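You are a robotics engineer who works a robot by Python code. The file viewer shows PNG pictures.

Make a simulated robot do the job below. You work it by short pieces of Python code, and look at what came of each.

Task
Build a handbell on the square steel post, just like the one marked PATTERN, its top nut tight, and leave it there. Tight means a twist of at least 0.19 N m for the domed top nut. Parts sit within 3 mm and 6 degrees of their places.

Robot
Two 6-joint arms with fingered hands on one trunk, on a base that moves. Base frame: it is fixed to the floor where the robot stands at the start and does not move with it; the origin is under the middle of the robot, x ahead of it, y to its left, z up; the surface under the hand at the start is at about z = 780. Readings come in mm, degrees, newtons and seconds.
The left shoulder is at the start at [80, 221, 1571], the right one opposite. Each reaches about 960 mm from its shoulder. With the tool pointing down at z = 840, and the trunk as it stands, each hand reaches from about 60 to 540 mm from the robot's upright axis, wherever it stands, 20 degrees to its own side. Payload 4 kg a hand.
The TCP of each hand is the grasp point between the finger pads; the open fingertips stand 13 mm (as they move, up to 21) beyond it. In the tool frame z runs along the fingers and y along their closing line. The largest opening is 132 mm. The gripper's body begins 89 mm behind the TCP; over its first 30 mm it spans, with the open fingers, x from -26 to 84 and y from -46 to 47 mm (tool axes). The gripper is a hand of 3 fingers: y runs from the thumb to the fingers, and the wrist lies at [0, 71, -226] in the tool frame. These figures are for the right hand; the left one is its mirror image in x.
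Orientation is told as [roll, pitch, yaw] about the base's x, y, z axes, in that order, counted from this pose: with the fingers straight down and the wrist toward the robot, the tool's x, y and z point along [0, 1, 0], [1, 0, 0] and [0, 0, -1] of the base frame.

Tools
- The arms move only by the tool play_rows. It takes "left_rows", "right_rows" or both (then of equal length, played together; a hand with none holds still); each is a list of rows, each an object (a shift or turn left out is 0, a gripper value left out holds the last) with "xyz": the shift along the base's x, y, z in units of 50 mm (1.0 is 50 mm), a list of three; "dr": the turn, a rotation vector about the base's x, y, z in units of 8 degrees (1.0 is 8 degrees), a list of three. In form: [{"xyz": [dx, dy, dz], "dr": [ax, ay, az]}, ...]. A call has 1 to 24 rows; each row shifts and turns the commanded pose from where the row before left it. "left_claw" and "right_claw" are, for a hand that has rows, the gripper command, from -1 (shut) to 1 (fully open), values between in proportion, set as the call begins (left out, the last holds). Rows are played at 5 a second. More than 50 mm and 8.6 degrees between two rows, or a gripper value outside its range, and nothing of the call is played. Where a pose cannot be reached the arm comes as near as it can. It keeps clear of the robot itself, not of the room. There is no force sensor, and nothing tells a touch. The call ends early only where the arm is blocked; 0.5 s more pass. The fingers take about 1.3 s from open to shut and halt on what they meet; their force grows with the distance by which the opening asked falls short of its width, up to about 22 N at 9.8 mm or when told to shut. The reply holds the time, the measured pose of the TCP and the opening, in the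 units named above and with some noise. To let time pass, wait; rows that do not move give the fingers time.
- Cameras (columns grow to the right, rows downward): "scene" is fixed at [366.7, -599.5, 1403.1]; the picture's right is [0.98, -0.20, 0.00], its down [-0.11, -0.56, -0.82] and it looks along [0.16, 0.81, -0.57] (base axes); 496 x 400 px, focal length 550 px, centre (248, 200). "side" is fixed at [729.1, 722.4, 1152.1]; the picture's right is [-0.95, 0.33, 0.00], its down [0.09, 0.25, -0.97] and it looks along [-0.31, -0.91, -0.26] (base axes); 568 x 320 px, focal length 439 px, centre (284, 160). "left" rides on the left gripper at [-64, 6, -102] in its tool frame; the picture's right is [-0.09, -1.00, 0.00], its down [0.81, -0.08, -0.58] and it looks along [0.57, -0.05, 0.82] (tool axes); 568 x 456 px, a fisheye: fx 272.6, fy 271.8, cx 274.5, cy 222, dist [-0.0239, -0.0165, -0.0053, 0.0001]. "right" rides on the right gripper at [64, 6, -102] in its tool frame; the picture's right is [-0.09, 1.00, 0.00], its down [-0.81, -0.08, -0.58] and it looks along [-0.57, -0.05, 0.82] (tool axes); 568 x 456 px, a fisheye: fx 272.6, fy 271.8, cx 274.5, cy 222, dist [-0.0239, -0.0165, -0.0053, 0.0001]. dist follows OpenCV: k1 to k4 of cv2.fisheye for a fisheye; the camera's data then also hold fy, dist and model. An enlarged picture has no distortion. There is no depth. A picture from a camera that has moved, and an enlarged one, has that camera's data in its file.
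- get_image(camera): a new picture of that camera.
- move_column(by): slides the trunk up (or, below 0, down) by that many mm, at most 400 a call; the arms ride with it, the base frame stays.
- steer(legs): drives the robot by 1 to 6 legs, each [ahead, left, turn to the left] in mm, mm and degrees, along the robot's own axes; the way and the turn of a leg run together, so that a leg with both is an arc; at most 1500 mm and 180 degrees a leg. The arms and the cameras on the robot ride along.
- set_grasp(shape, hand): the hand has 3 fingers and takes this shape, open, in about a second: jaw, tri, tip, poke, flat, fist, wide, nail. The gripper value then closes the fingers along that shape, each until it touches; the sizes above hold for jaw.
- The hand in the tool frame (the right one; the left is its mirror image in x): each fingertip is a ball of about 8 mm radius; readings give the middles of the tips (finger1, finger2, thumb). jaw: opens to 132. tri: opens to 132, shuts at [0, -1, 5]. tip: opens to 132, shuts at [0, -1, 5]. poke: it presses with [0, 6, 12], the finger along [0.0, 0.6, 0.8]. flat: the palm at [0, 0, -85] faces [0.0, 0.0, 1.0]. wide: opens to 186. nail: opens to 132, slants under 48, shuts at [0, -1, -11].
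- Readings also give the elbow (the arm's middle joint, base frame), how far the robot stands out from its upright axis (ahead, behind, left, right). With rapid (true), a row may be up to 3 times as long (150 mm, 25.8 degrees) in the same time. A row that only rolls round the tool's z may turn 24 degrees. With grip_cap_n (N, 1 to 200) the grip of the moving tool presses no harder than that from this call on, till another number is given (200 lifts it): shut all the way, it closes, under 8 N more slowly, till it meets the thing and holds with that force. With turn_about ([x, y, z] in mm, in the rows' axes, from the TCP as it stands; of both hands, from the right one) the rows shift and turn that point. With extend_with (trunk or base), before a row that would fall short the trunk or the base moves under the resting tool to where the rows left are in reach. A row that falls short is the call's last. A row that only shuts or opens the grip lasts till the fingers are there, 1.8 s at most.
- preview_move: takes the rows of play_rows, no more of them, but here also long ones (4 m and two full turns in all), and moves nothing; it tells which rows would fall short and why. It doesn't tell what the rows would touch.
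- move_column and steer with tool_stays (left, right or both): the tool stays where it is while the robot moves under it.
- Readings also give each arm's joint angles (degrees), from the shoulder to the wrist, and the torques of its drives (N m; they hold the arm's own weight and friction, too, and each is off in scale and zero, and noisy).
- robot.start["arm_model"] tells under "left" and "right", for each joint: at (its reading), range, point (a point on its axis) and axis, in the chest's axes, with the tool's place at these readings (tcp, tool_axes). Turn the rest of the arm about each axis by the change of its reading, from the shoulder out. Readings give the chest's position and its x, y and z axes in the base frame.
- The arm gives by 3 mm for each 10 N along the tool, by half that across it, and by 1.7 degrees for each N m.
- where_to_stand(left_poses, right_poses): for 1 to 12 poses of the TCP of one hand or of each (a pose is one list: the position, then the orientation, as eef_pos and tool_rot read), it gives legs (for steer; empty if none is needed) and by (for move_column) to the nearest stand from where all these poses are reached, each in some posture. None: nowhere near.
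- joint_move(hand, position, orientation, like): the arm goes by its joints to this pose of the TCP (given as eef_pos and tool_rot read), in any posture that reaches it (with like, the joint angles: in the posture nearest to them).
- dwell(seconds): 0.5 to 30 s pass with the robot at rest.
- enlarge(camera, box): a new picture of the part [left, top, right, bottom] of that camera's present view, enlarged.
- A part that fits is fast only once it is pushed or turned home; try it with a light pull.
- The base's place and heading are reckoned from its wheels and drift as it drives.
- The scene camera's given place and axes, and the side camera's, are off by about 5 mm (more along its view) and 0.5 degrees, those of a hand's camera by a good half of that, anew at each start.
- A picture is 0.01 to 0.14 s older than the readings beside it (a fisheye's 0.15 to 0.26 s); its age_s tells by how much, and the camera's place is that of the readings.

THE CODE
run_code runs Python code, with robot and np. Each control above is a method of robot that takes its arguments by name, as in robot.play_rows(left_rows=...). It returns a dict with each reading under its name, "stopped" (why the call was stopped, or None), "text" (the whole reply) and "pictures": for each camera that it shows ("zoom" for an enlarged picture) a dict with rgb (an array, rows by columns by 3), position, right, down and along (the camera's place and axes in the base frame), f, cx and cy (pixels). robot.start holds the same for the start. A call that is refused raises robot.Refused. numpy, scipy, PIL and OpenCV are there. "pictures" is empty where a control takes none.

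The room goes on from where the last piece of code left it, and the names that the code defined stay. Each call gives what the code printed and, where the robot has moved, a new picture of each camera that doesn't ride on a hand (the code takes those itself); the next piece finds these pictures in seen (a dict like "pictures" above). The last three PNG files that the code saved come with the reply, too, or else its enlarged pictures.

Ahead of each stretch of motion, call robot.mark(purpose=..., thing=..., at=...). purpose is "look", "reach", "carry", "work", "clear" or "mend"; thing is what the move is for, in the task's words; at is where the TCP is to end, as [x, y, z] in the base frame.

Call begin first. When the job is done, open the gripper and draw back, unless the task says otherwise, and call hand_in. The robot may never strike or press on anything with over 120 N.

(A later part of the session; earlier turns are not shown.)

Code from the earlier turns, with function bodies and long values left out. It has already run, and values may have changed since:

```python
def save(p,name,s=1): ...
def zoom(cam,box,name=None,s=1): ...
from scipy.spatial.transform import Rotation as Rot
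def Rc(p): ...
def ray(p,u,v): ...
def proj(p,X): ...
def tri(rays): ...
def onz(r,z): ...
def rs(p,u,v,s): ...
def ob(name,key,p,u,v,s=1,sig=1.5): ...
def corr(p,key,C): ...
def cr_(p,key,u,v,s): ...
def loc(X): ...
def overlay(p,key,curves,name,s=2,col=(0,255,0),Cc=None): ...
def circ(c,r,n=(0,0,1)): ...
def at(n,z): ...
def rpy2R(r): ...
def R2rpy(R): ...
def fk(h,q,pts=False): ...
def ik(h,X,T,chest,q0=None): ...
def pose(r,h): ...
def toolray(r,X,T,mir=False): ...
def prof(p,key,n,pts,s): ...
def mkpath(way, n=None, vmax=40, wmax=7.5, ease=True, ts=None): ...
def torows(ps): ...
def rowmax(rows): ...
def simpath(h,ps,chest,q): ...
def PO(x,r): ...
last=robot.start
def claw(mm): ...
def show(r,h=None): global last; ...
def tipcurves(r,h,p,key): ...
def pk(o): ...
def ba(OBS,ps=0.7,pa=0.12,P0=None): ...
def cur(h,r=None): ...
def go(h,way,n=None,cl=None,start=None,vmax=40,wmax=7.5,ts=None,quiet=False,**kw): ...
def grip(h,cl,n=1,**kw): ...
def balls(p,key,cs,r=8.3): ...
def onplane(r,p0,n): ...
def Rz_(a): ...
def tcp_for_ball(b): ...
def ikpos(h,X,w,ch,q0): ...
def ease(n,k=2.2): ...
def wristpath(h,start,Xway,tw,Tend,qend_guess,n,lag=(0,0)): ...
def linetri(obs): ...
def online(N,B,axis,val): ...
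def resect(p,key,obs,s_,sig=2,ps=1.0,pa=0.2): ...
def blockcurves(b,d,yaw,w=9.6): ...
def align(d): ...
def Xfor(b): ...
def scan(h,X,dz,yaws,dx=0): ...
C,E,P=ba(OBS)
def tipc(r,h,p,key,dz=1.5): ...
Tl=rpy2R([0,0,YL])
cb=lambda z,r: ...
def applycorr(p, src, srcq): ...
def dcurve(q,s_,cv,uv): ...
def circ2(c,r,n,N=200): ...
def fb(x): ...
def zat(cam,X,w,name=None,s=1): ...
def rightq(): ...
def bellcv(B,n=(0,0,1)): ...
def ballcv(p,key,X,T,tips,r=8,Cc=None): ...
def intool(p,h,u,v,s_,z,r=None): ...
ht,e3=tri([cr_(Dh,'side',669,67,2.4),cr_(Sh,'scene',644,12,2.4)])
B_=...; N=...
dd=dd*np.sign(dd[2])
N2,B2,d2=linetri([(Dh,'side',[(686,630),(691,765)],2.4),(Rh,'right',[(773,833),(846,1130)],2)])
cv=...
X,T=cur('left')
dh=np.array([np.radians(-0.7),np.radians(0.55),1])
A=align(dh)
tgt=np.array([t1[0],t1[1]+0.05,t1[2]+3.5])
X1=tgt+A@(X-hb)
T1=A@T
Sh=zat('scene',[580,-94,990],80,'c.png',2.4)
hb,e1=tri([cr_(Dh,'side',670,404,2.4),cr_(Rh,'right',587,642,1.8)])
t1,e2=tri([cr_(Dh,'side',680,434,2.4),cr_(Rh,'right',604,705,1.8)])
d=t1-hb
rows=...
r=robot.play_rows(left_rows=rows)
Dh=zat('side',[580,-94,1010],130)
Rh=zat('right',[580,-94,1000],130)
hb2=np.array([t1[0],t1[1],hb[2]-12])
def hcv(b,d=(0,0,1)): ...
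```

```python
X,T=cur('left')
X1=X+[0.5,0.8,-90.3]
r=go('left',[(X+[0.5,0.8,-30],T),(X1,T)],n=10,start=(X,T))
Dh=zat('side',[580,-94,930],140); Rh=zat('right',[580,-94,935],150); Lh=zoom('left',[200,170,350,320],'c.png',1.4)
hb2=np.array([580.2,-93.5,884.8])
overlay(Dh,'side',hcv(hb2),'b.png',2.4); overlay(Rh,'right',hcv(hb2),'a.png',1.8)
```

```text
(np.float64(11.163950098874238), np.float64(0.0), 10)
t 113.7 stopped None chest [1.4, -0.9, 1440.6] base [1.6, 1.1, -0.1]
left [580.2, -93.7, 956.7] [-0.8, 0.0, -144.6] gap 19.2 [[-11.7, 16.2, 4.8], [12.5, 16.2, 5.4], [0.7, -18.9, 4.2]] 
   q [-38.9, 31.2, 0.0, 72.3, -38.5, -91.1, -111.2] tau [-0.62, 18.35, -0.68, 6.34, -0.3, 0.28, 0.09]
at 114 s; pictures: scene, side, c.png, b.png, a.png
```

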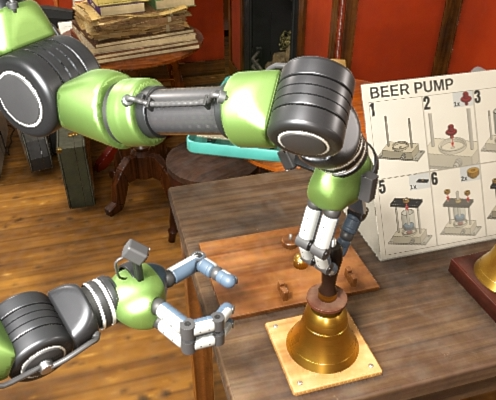

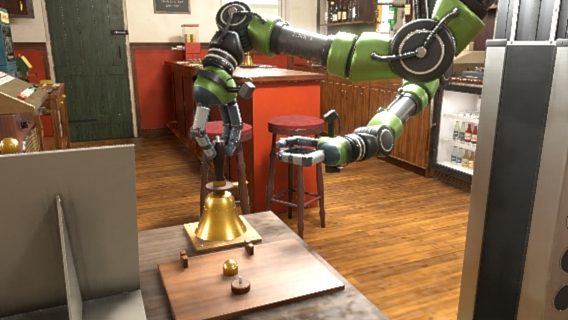

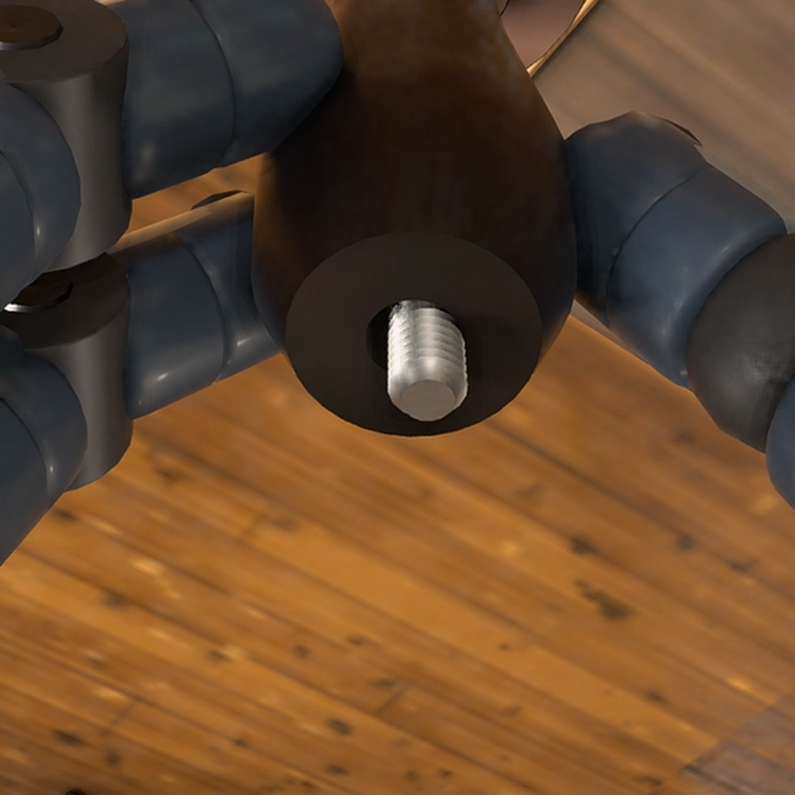

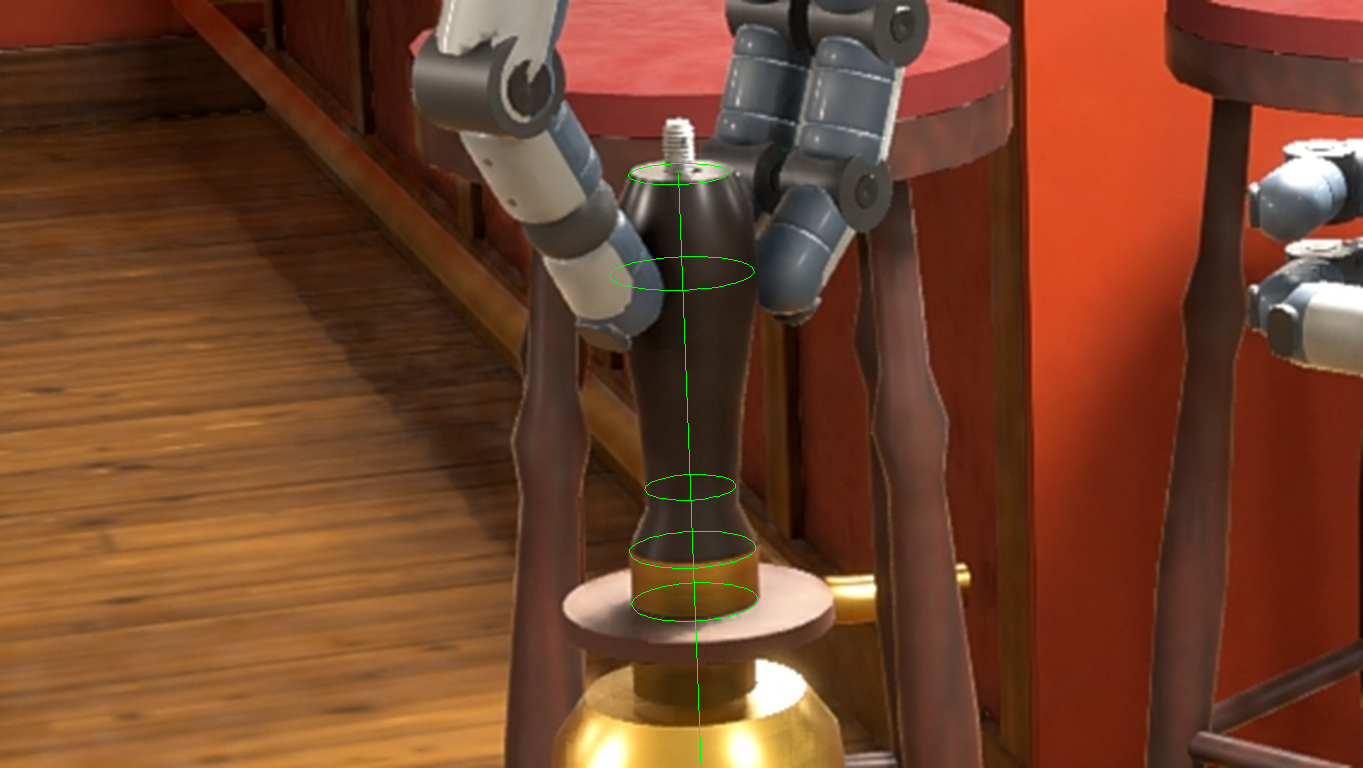

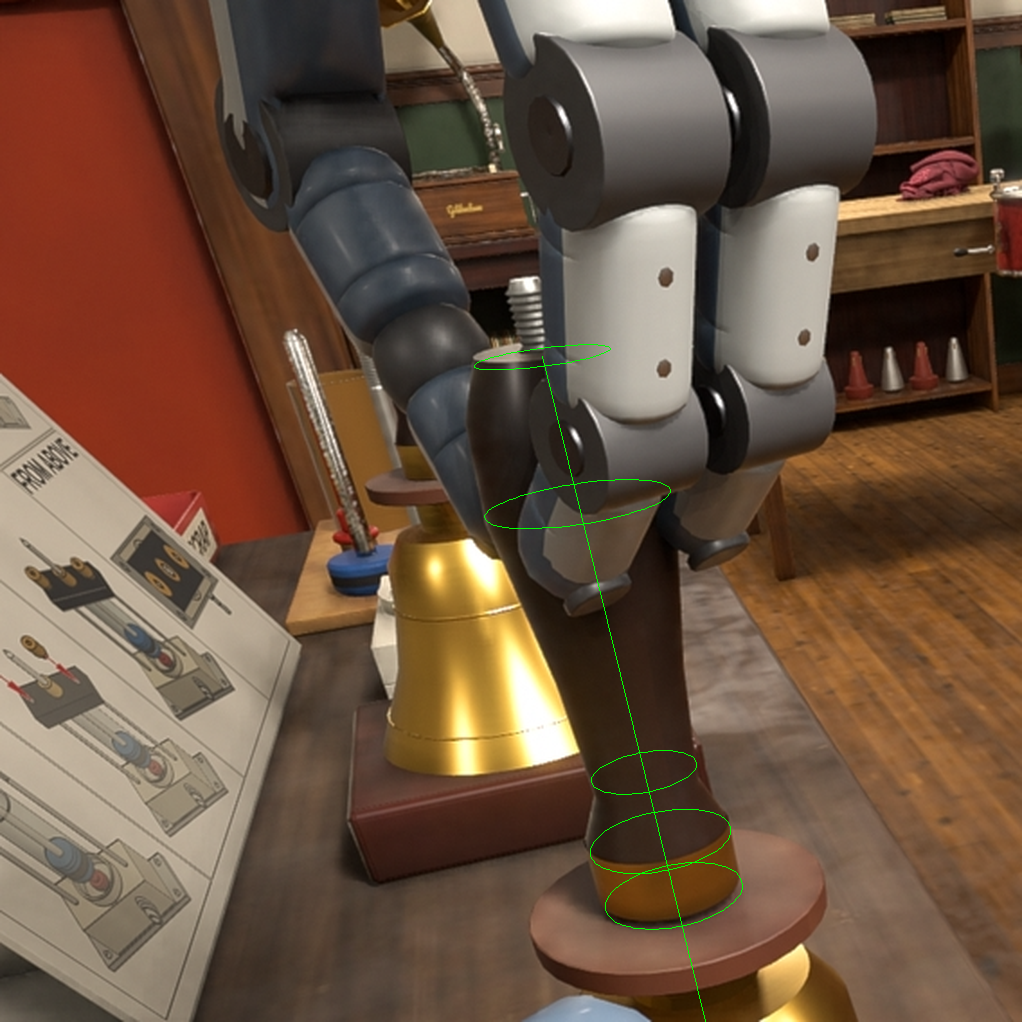

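```python
robot.mark(purpose='clear',thing='handle',at=[580.0,-90.0,1005.0])
r=grip('left',claw(44),1)
print(robot.start['arm_model']['left'])
Dh=zat('side',[580,-94,930],140,'b.png',2.4)
```

```text
t 114.8 stopped None chest [1.2, -1.0, 1440.6] base [1.6, 1.1, -0.1]
left [578.5, -92.2, 956.2] [-0.8, 0.0, -144.6] gap 44.3 [[-11.8, 29.6, 5.4], [13.3, 28.5, 4.1], [0.6, -30.5, 2.9]] 
   q [-38.9, 31.0, 0.0, 72.5, -38.5, -91.0, -111.1] tau [0.07, 18.61, -0.88, 7.25, -0.52, 0.24, 0.04]
{'at': [0.0, 36.52, 0.0, 59.13, 0.0, -106.83, 0.0], 'range': [[-107.0, 107.0], [-66.0, 124.0], [0.0, 0.0], [14.0, 147.0], [-164.0, 164.0], [-115.0, 115.0], [-172.0, 172.0]], 'point': [[73.4, 220.5, 104.1], [73.9, 220.5, 0.5], [141.1, 220.5, -89.7], [328.6, 220.5, -277.3], [441.3, 220.5, -303.9], [672.7, 220.5, -280.1], [659.4, 220.6, -348.8]], 'axis': [[-0.0039, -0.0002, 1.0], [0.0, -1.0, -0.0002], [0.0, 0.0, 0.0], [0.0, -1.0, -0.0002], [-0.9948, 0.0, -0.1023], [0.0, -1.0, -0.0003], [0.1902, -0.0003, 0.9818]], 'slides': [False, False, False, False, False, False, False], 'tcp': [720.4, 220.6, -511.7], 'tool_axes': [[0.0001, 1.0, 0.0003], [0.8743, -0.0002, 0.4854], [0.4854, 0.0002, -0.8743]]}
at 115 s; pictures: scene, side, b.png
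```

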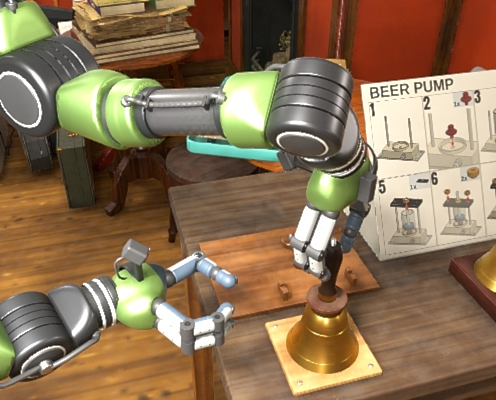

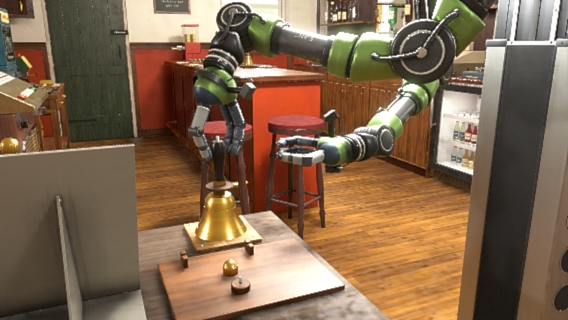

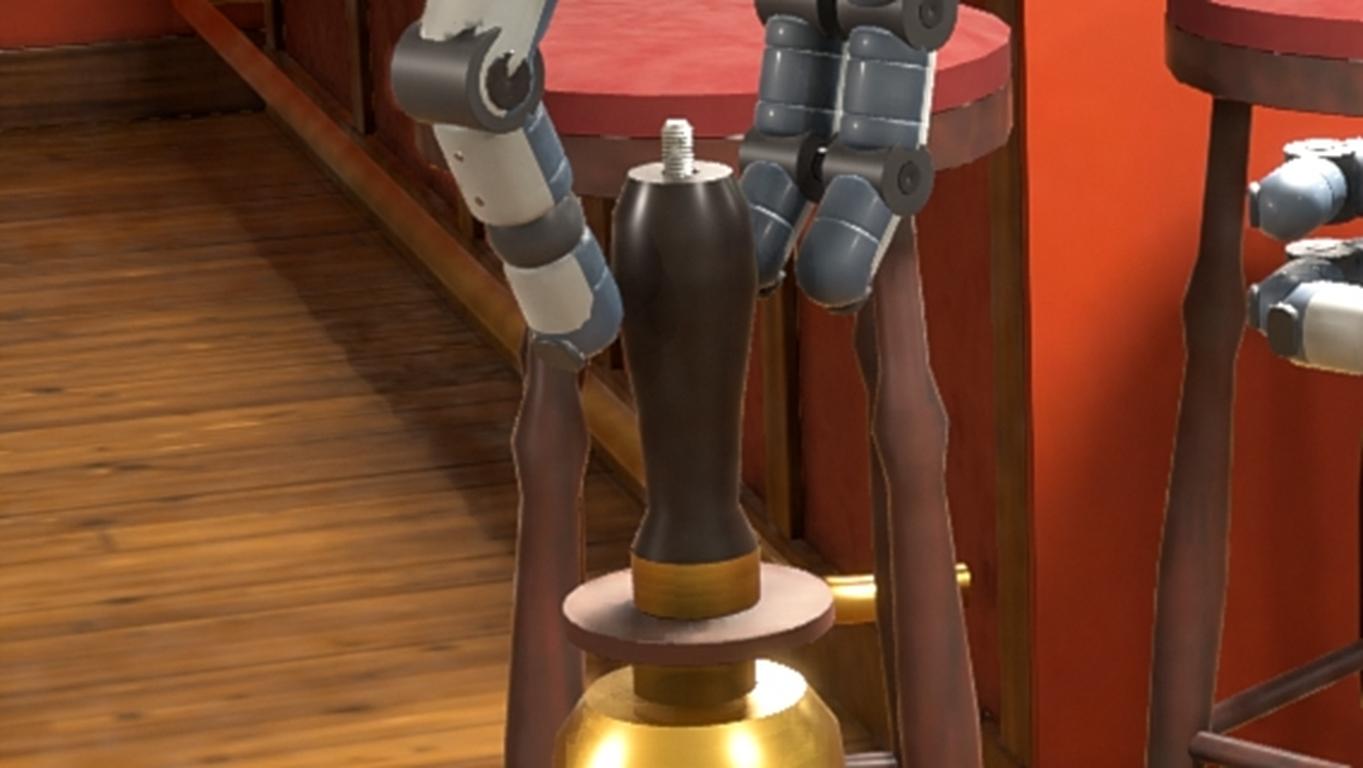

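```python
def sweep(h,X,ch,y0,q0,step,n):
    q=np.array(q0,float); out=[]
    for k in range(n):
        yaw=y0+k*step; q2,e=ik(h,np.array(X,float),rpy2R([0,0,yaw]),ch,q)
        out.append((yaw,e,q2)); q=q2
    return out
ch0=np.array(last['chest position'])+[3,0,-4]
for dx in (0,):
  for dz in (0,40,70,90,110,140):
    ch=ch0+[dx,0,dz]
    o=sweep('left',[580,-93.5,988],ch,-205,[-33,35,0,70,0,-70,-170],20,18)
    print(dx,dz,' '.join(f"{y}:{int(q[3])}/{int(q[5])}" if e<0.5 else f"{y}:--" for y,e,q in o))
chr_=ch0
for dz in (0,40,70,110):
    o=sweep('right',[580,-93.5,988],ch0+[0,0,dz],-150,[-10,35,0,70,0,-70,170],20,18)
    print('R',dz,' '.join(f"{y}:{int(q[3])}/{int(q[5])}/{int(q[6])}" if e<0.5 else f"{y}:--" for y,e,q in o))
```

```text
0 0 -205:-- -185:86/-77 -165:82/-84 -145:76/-94 -125:69/-104 -105:61/-114 -85:-- -65:-- -45:-- -25:-- -5:-- 15:-- 35:-- 55:67/-107 75:74/-97 95:80/-87 115:85/-79 135:88/-74
0 40 -205:83/-67 -185:81/-71 -165:77/-79 -145:71/-89 -125:64/-99 -105:55/-109 -85:-- -65:-- -45:-- -25:-- -5:-- 15:-- 35:52/-111 55:61/-102 75:69/-92 95:76/-82 115:80/-73 135:83/-68
0 70 -205:80/-63 -185:77/-67 -165:73/-75 -145:67/-85 -125:59/-96 -105:49/-105 -85:39/-111 -65:26/-114 -45:-- -25:-- -5:22/-114 15:35/-113 35:46/-107 55:56/-99 75:65/-88 95:71/-78 115:76/-69 135:79/-63
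0 90 -205:77/-59 -185:75/-64 -165:70/-72 -145:64/-83 -125:55/-93 -105:45/-102 -85:32/-107 -65:-- -45:-- -25:-- -5:-- 15:27/-108 35:41/-104 55:52/-96 75:61/-86 95:68/-75 115:73/-66 135:76/-60
0 110 -205:73/-56 -185:71/-61 -165:67/-70 -145:60/-80 -125:51/-90 -105:39/-98 -85:21/-101 -65:-- -45:-- -25:-- -5:-- 15:-- 35:35/-100 55:48/-93 75:57/-83 95:65/-73 115:70/-63 135:73/-57
0 140 -205:68/-51 -185:66/-56 -165:61/-65 -145:53/-76 -125:43/-85 -105:26/-91 -85:-- -65:-- -45:-- -25:-- -5:-- 15:-- 35:14/-89 55:39/-87 75:50/-79 95:59/-68 115:65/-59 135:68/-52
R 0 -150:103/-80/163 -130:101/-85/144 -110:97/-94/127 -90:92/-104/111 -70:-- -50:-- -30:-- -10:-- 10:-- 30:-- 50:-- 70:-- 90:-- 110:89/-109/-104 130:95/-98/-119 150:99/-89/-136 170:102/-82/-155 190:--
R 40 -150:99/-73/162 -130:97/-80/141 -110:93/-89/123 -90:87/-100/107 -70:81/-111/90 -50:-- -30:-- -10:-- 10:-- 30:-- 50:-- 70:-- 90:-- 110:85/-104/-100 130:90/-94/-116 150:95/-83/-133 170:98/-76/-153 190:--
R 70 -150:95/-69/161 -130:93/-75/139 -110:89/-85/120 -90:83/-96/104 -70:77/-107/87 -50:-- -30:-- -10:-- 10:-- 30:-- 50:-- 70:-- 90:75/-112/-80 110:81/-101/-96 130:87/-90/-113 150:91/-79/-131 170:94/-71/-151 190:--
R 110 -150:90/-62/160 -130:87/-70/136 -110:83/-80/117 -90:77/-91/99 -70:71/-102/83 -50:65/-112/66 -30:-- -10:-- 10:-- 30:-- 50:-- 70:-- 90:68/-107/-75 110:75/-96/-92 130:81/-85/-109 150:86/-74/-127 170:89/-65/-149 190:--
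at 115 s; pictures: none, as the robot has not moved
```

```python
for dx,dy in ((40,0),(70,0),(100,0),(130,0),(60,-60),(0,-100)):
  for dz in (100,140):
    ch=ch0+[dx,dy,dz]
    o=sweep('left',[580,-93.5,988],ch,-205,[-33,35,0,70,0,-70,-170],20,18)
    print(dx,dy,dz,' '.join(f"{y}:{int(q[3])}/{int(q[5])}" if e<0.5 else f"{y}:--" for y,e,q in o))
print(last['text'])
```

```text
40 0 100 -205:83/-61 -185:81/-66 -165:77/-75 -145:71/-86 -125:64/-96 -105:56/-106 -85:47/-114 -65:-- -45:-- -25:-- -5:-- 15:47/-114 35:55/-107 55:63/-97 75:70/-87 95:76/-76 115:81/-67 135:83/-61
40 0 140 -205:77/-54 -185:74/-60 -165:70/-69 -145:64/-80 -125:56/-91 -105:46/-100 -85:35/-105 -65:21/-106 -45:-- -25:-- -5:20/-106 15:34/-106 35:45/-100 55:55/-92 75:63/-81 95:69/-70 115:74/-60 135:76/-54
70 0 100 -205:88/-62 -185:86/-68 -165:82/-78 -145:77/-89 -125:70/-100 -105:63/-110 -85:-- -65:-- -45:-- -25:-- -5:-- 15:-- 35:64/-109 55:71/-99 75:77/-88 95:83/-77 115:86/-67 135:88/-62
70 0 140 -205:82/-56 -185:80/-62 -165:76/-72 -145:70/-83 -125:63/-94 -105:55/-104 -85:47/-111 -65:-- -45:-- -25:-- -5:-- 15:48/-111 35:56/-103 55:64/-93 75:70/-82 95:76/-71 115:80/-61 135:82/-56
100 0 100 -205:93/-64 -185:91/-70 -165:87/-80 -145:82/-91 -125:76/-103 -105:70/-113 -85:-- -65:-- -45:-- -25:-- -5:-- 15:-- 35:72/-110 55:78/-99 75:84/-88 95:88/-77 115:92/-68 135:93/-63
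100 0 140 -205:87/-57 -185:85/-64 -165:81/-75 -145:75/-86 -125:69/-98 -105:62/-107 -85:-- -65:-- -45:-- -25:-- -5:-- 15:58/-113 35:64/-105 55:71/-94 75:77/-83 95:82/-71 115:86/-62 135:87/-56
130 0 100 -205:97/-65 -185:95/-72 -165:91/-83 -145:86/-94 -125:81/-106 -105:-- -85:-- -65:-- -45:-- -25:-- -5:-- 15:-- 35:78/-111 55:84/-100 75:89/-88 95:93/-77 115:97/-68 135:--
130 0 140 -205:91/-59 -185:89/-66 -165:85/-77 -145:80/-89 -125:74/-100 -105:68/-111 -85:-- -65:-- -45:-- -25:-- -5:-- 15:-- 35:71/-105 55:77/-95 75:83/-83 95:87/-71 115:90/-62 135:--
60 -60 100 -205:-- -185:92/-67 -165:89/-76 -145:84/-87 -125:78/-98 -105:72/-109 -85:-- -65:-- -45:-- -25:-- -5:-- 15:-- 35:69/-114 55:75/-104 75:81/-93 95:87/-81 115:91/-71 135:93/-64
60 -60 140 -205:-- -185:86/-61 -165:83/-70 -145:78/-82 -125:72/-93 -105:65/-104 -85:59/-112 -65:-- -45:-- -25:-- -5:-- 15:-- 35:62/-108 55:68/-99 75:75/-88 95:80/-76 115:84/-65 135:87/-58
0 -100 100 -205:-- -185:85/-63 -165:82/-70 -145:78/-81 -125:71/-92 -105:64/-102 -85:57/-111 -65:-- -45:-- -25:-- -5:-- 15:-- 35:55/-113 55:63/-104 75:70/-94 95:76/-83 115:82/-72 135:85/-64
0 -100 140 -205:-- -185:79/-57 -165:76/-65 -145:71/-75 -125:64/-86 -105:56/-97 -85:47/-105 -65:39/-110 -45:30/-113 -25:26/-113 -5:29/-113 15:37/-111 35:46/-106 55:55/-98 75:63/-88 95:70/-77 115:75/-67 135:78/-58
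time: 114.8
left_eef_pos: [578.5, -92.2, 956.2]
left_tool_rot: [-0.8, 0.0, -144.6]
left_finger_gap: 44.3
left_shape: jaw
left_fingertips: [[-11.8, 29.6, 5.4], [13.3, 28.5, 4.1], [0.6, -30.5, 2.9]]
left_joint angles: [-38.9, 31.0, 0.0, 72.5, -38.5, -91.0, -111.1]
left_joint torques: [0.07, 18.61, -0.88, 7.25, -0.52, 0.24, 0.04]
left_elbow: [253.9, 79.0, 1141.7]
right_eef_pos: [453.6, -121.3, 932.6]
right_tool_rot: [89.0, -0.5, -103.6]
right_finger_gap: 44.3
right_shape: nail
right_fingertips: [[12.1, 30.4, -10.8], [-11.8, 30.5, -10.7], [-0.6, -30.5, -12.2]]
right_joint angles: [-31.8, -28.6, 0.0, 98.0, 15.5, 20.2, 75.7]
right_joint torques: [0.11, -0.79, 0.66, 5.78, -0.37, 1.27, -0.19]
right_elbow: [-42.0, -298.8, 1094.7]
left joints allow a turn about the tool's z of: [60.0, -50.0]
trunk travel left (down, up): [-694.0, 146.0]
robot x, y, heading: [1.6, 1.1, -0.1]
stands out: [643.0, 290.0, 320.0, 373.0]
chest position: [1.2, -1.0, 1440.6]
chest axes: [[1.0, 0.0, -0.0016], [0.0, 1.0, 0.001], [0.0016, -0.001, 1.0]]
at 115 s; pictures: none, as the robot has not moved
```

```python
def TT(yaw,tilt):
    return rpy2R([0,0,yaw])@Rot.from_rotvec([np.radians(tilt),0,0]).as_matrix()
print([ (TT(0,t)@[0,71,-226]).round(0) for t in (-8,8)])
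def sweep2(h,X,ch,y0,q0,step,n,tilt):
    q=np.array(q0,float); out=[]
    for k in range(n):
        yaw=y0+k*step; q2,e=ik(h,np.array(X,float),TT(yaw,tilt),ch,q)
        out.append((yaw,e,q2)); q=q2
    return out
for tilt in (-3,-5,-8):
  for dz in (40,70,100):
    o=sweep2('left',[580,-93.5,986],ch0+[0,0,dz],-200,[-33,35,0,70,0,-70,-170],20,18,tilt)
    print(tilt,dz,' '.join(f"{y}:{int(q[3])}/{int(q[5])}" if e<0.5 else f"{y}:--" for y,e,q in o))
Dn=zat('side',[597.6,78.7,800],95,'b.png',2.4); Sn=zat('scene',[597.6,78.7,800],83,'c.png',2.4)
```

```text
[array([ 39.,   0., 234.]), array([102.,   0., 214.])]
-3 40 -200:80/-70 -180:78/-75 -160:74/-82 -140:69/-92 -120:62/-101 -100:55/-110 -80:-- -60:-- -40:-- -20:-- 0:-- 20:-- 40:57/-109 60:64/-100 80:70/-90 100:75/-81 120:79/-73 140:81/-69
-3 70 -200:76/-65 -180:74/-70 -160:70/-78 -140:64/-88 -120:57/-98 -100:50/-106 -80:42/-113 -60:-- -40:-- -20:-- 0:-- 20:43/-112 40:51/-105 60:59/-96 80:66/-86 100:71/-76 120:75/-69 140:77/-65
-3 100 -200:72/-60 -180:70/-66 -160:65/-74 -140:59/-84 -120:51/-93 -100:42/-101 -80:32/-106 -60:17/-106 -40:-- -20:-- 0:21/-107 20:34/-106 40:44/-100 60:53/-91 80:61/-82 100:66/-72 120:70/-64 140:72/-60
-5 40 -200:79/-71 -180:77/-76 -160:73/-83 -140:69/-92 -120:63/-101 -100:57/-110 -80:-- -60:-- -40:-- -20:-- 0:-- 20:-- 40:58/-109 60:64/-99 80:70/-90 100:74/-81 120:77/-75 140:79/-71
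-5 70 -200:75/-67 -180:73/-71 -160:69/-79 -140:64/-88 -120:58/-97 -100:52/-106 -80:45/-113 -60:-- -40:-- -20:-- 0:-- 20:46/-112 40:53/-104 60:59/-96 80:65/-86 100:70/-77 120:73/-70 140:75/-66
-5 100 -200:70/-62 -180:68/-67 -160:64/-75 -140:59/-84 -120:52/-93 -100:45/-101 -80:37/-107 -60:29/-110 -40:23/-110 -20:24/-110 0:30/-109 20:38/-106 40:46/-100 60:54/-91 80:60/-82 100:65/-73 120:69/-65 140:70/-61
-8 40 -200:76/-73 -180:74/-77 -160:72/-84 -140:68/-92 -120:64/-101 -100:59/-110 -80:-- -60:-- -40:-- -20:-- 0:-- 20:-- 40:60/-108 60:65/-99 80:69/-91 100:72/-82 120:75/-76 140:76/-73
-8 70 -200:72/-69 -180:70/-73 -160:67/-80 -140:64/-88 -120:59/-97 -100:54/-105 -80:50/-113 -60:-- -40:-- -20:-- 0:-- 20:51/-111 40:55/-104 60:60/-95 80:64/-86 100:68/-78 120:71/-72 140:72/-68
-8 100 -200:67/-64 -180:65/-68 -160:62/-75 -140:58/-84 -120:53/-93 -100:48/-101 -80:43/-107 -60:38/-111 -40:36/-113 -20:36/-113 0:39/-111 20:44/-106 40:49/-99 60:54/-91 80:59/-82 100:63/-74 120:66/-67 140:67/-63
at 115 s; pictures: b.png, c.png
```

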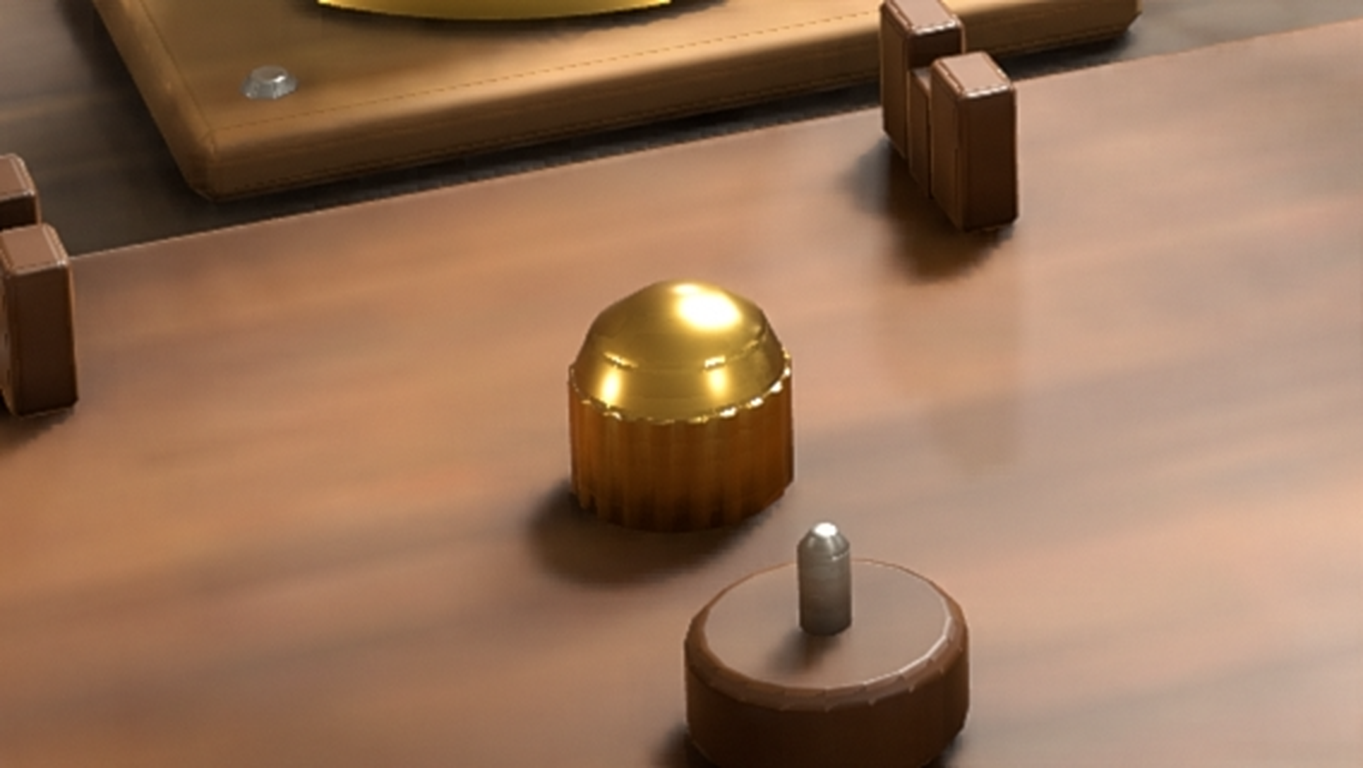

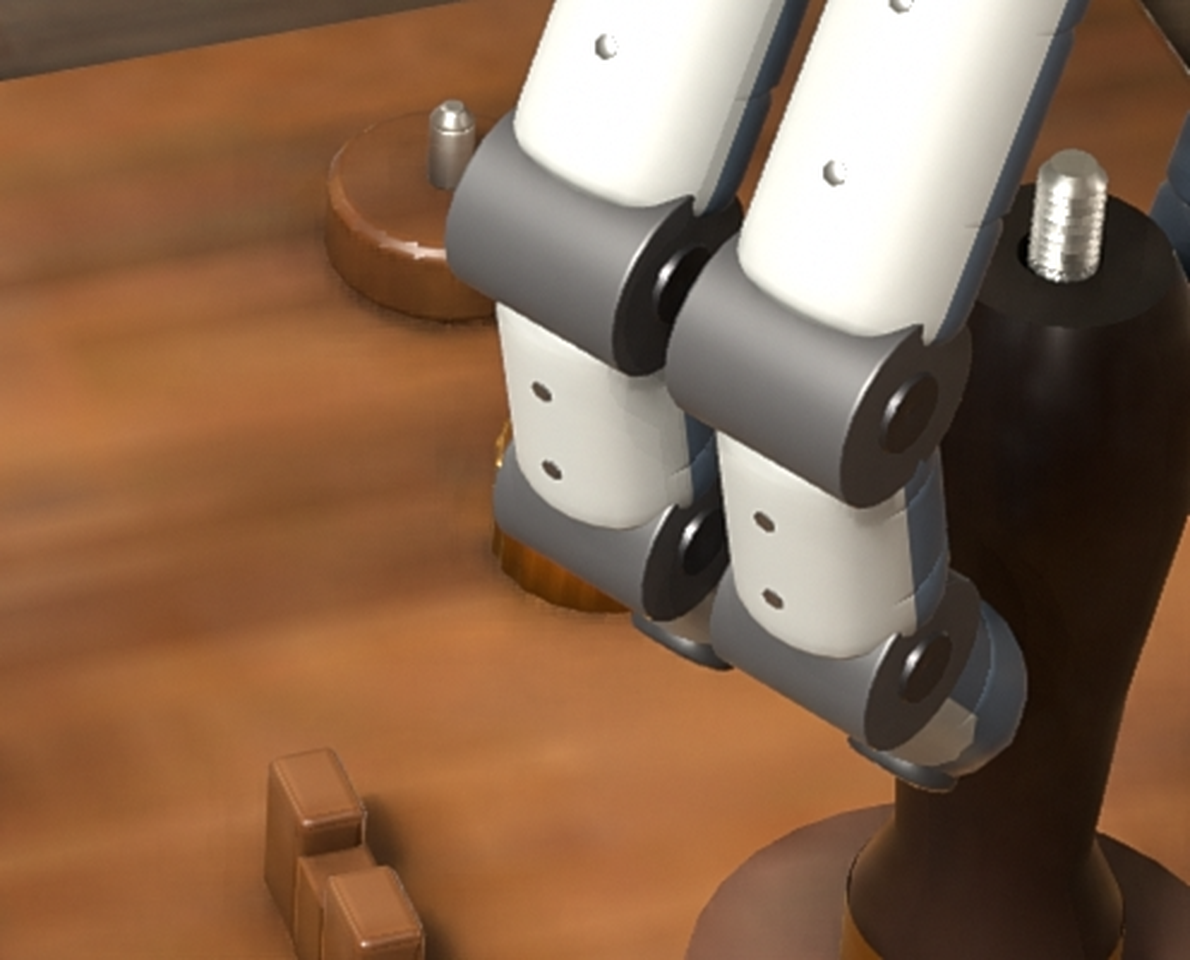

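```python
X,T=cur('left')
Tn=rpy2R([0,0,-130])
Xn=np.array([597.6,78.7,804.5])-Tn@[0,1.0,0]
robot.mark(purpose='reach',thing='domed top nut',at=[float(v) for v in Xn])
way=[(X+[0,0,28],T),(np.array([X[0]-1,X[1]+6,1006]),Tl),(np.array([584,-35,1003.]),rpy2R([0,0,-141])),(np.array([595,55,915.]),rpy2R([0,0,-132])),(np.array([Xn[0],Xn[1]-1,858.]),Tn),(Xn+[0,0,32],Tn)]
ps=mkpath([(X,T)]+way,n=13,ts=[0,0.9,1.8,3.2,6.6,8.3,9.1]); print(np.array([p[0] for p in ps]).round(0)); print(rowmax(torows(ps)))
pv=robot.preview_move(left_rows=torows(ps))['text']; print(pv)
if pv.startswith('every row'):
    r=robot.play_rows(left_rows=torows(ps)); show(r,'left')
    Ln=zoom('left',[190,110,360,280],'a.png',1.8); Dn=zat('side',[597.6,78.7,812],95,'b.png',2.4); Sn=zat('scene',[597.6,78.7,810],83,'c.png',2.4)
    print(cur('left')[0])
```

```text
[[ 578.  -93.  956.]
 [ 578.  -93.  965.]
 [ 578.  -93.  984.]
 [ 577.  -88. 1006.]
 [ 580.  -63. 1005.]
 [ 585.  -30. 1002.]
 [ 588.   -5.  990.]
 [ 591.   19.  967.]
 [ 593.   39.  940.]
 [ 595.   56.  914.]
 [ 597.   70.  886.]
 [ 598.   78.  859.]
 [ 598.   79.  842.]
 [ 598.   79.  836.]]
(np.float64(34.00942285602069), np.float64(2.311372089819533), 13)
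every row is in reach
left fingertips at the last pose, as now bent (base frame): [[571.0, 64.0, 830.0], [590.0, 49.0, 831.0], [620.0, 103.0, 832.0]]
t 118.0 stopped None chest [2.2, -0.5, 1441.8] base [1.6, 1.1, -0.1]
left [599.4, 81.2, 836.5] [0.2, -0.1, -130.3] gap 44.6 [[-11.8, 29.6, 5.4], [12.5, 30.0, 4.9], [0.6, -30.5, 2.9]] 
   q [-22.2, 20.7, 0.0, 68.8, -38.4, -77.9, -103.7] tau [0.63, 15.69, -0.44, 6.72, -0.51, 0.26, 0.04]
[599.52  80.76 836.01]
at 118 s; pictures: scene, side, a.png, b.png, c.png
```

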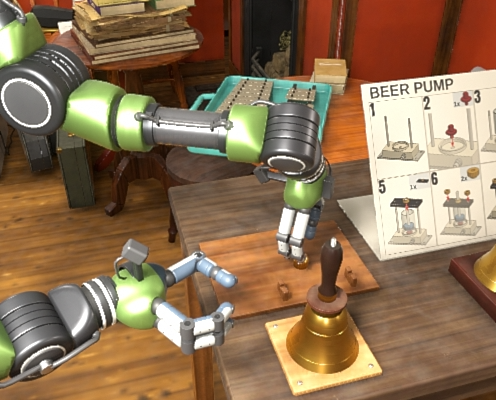

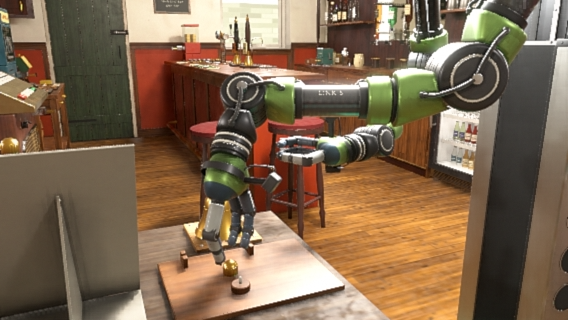

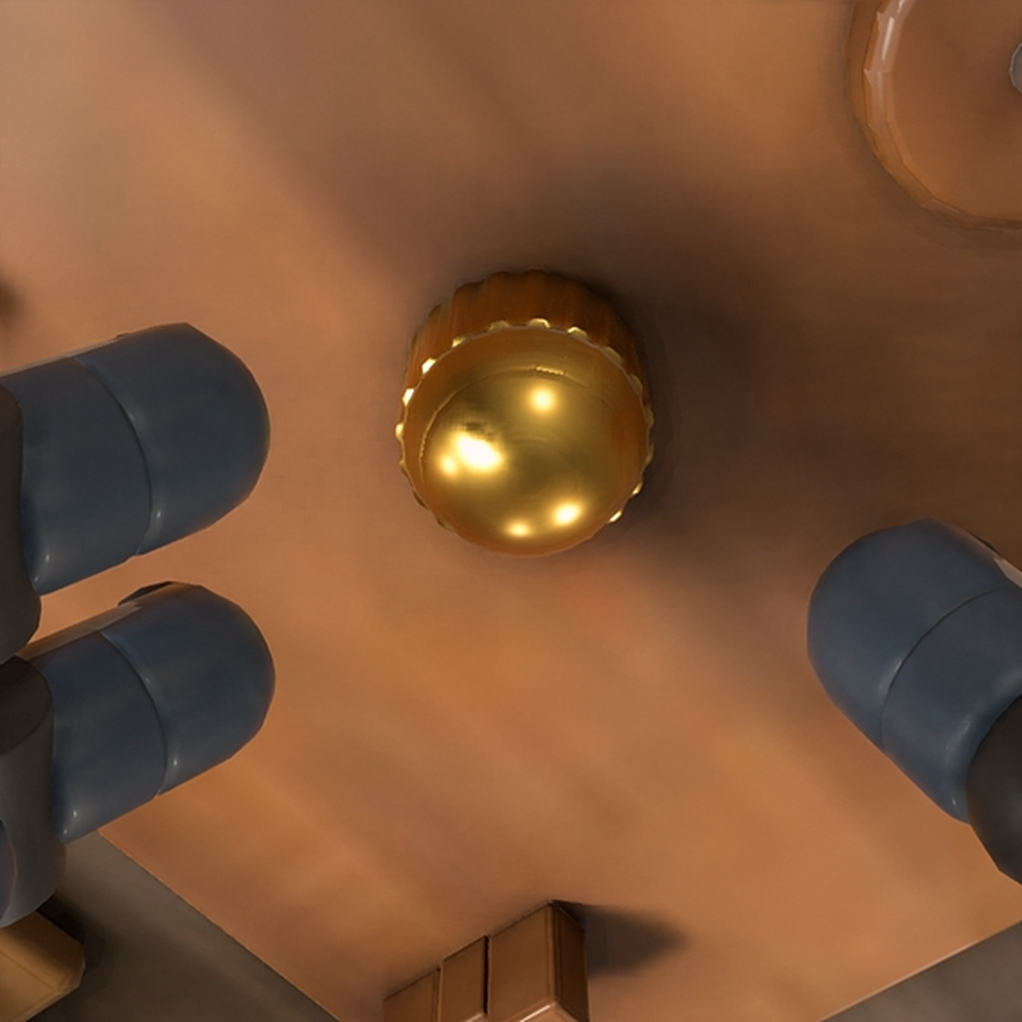

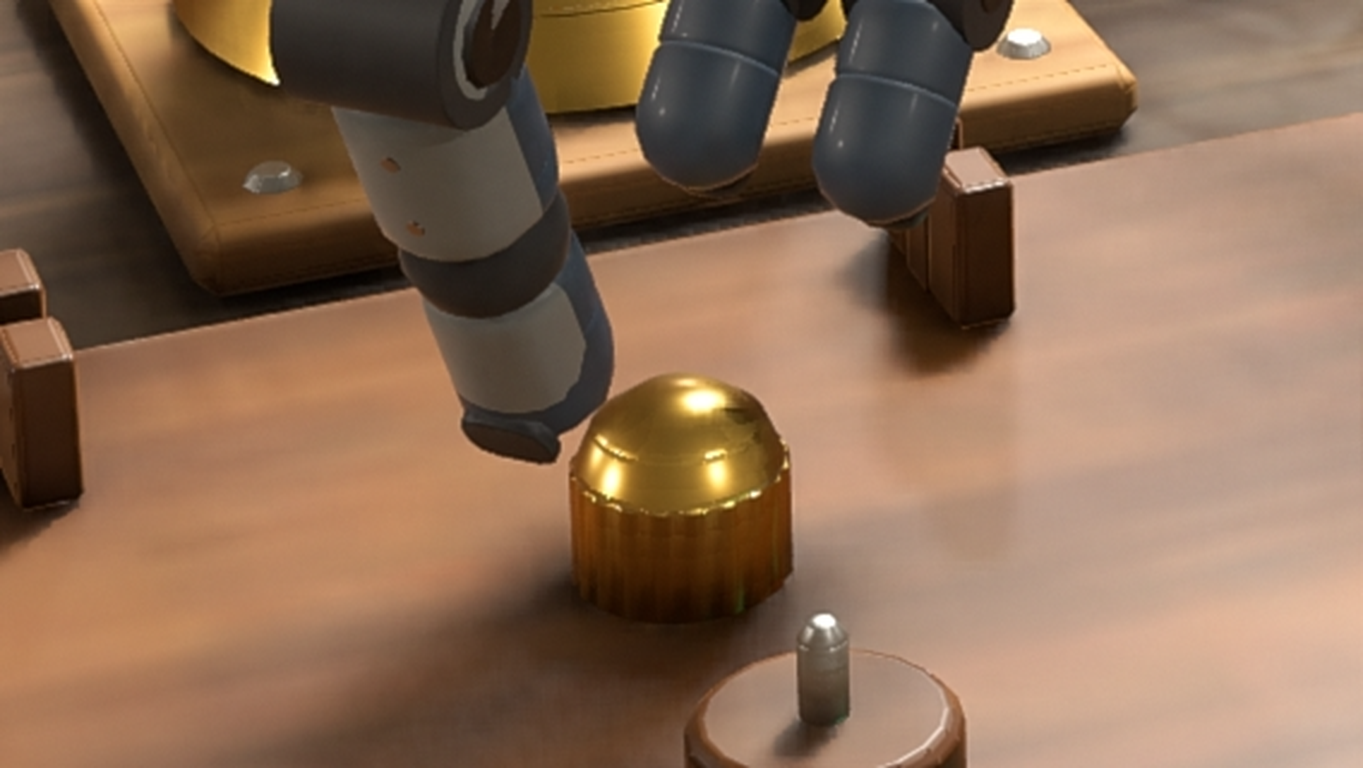

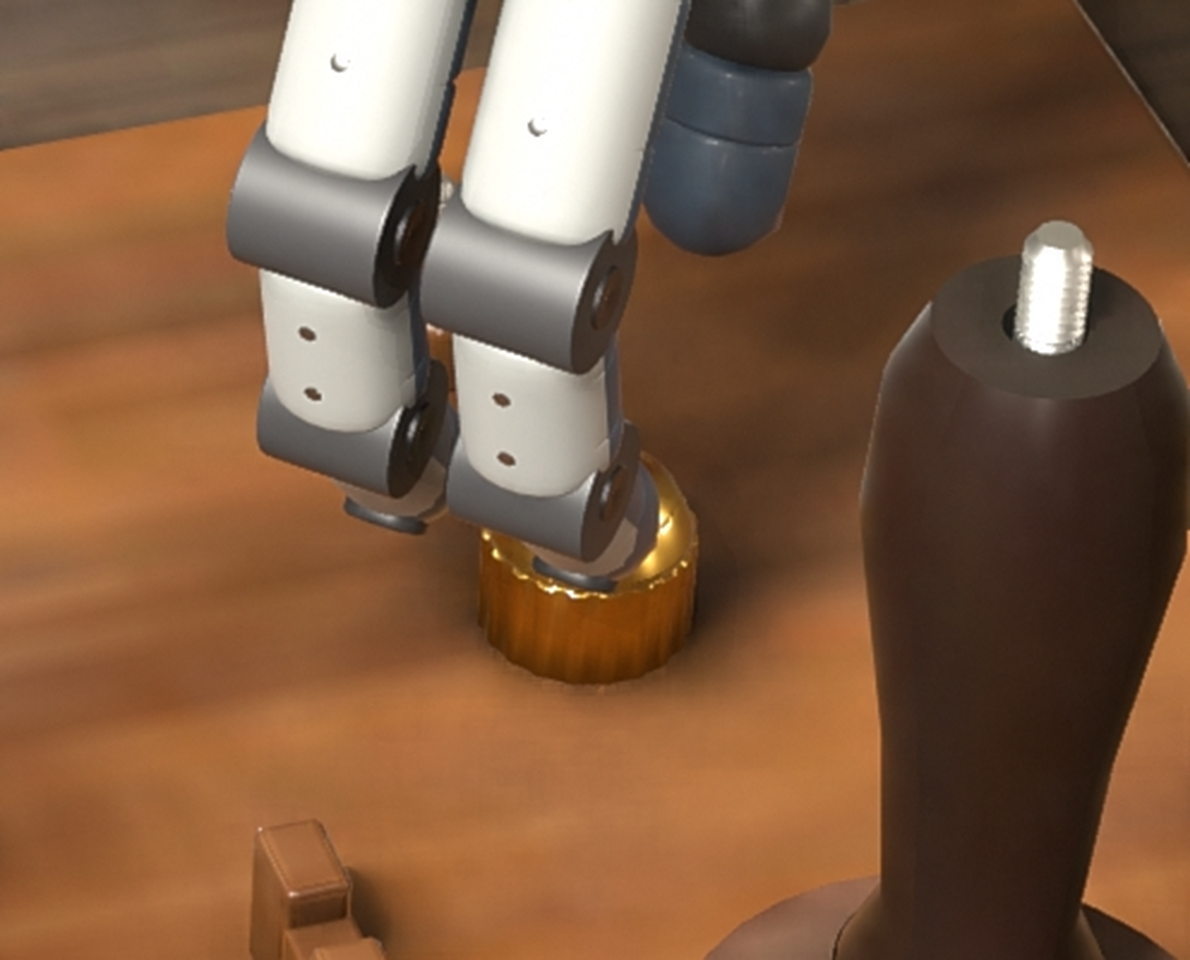

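```python
X,T=cur('left'); tips=np.array(last['left_fingertips'])
nt,e=tri([cr_(Dn,'side',680,461,2.4),cr_(Sn,'scene',589,532,2.4)]); nb,e2=tri([cr_(Dn,'side',682,568,2.4),cr_(Sn,'scene',586,616,2.4)])
print(nt,e,nb,e2,T.T@(nt-X)); print(intool(Ln,'left',525.5,437,1.8,X[2]-nt[2]-0.5))
ncv=[circ(nt,12.5),circ(nb,12.5)]
overlay(Dn,'side',ncv+ballcv(Dn,'side',X,T,tips),'b.png',2.4); overlay(Sn,'scene',ncv+ballcv(Sn,'scene',X,T,tips),'c.png',2.4); overlay(Ln,'left',ncv+ballcv(Ln,'left',X,T,tips),'a.png',1.8)
```

```text
[597.82  78.96 802.41] [0.02 0.02] [598.19  79.34 789.03] [0.09 0.09] [-0.25  2.42 33.61]
[ 0.58  1.08 33.1 ]
at 118 s; pictures: b.png, c.png, a.png
```

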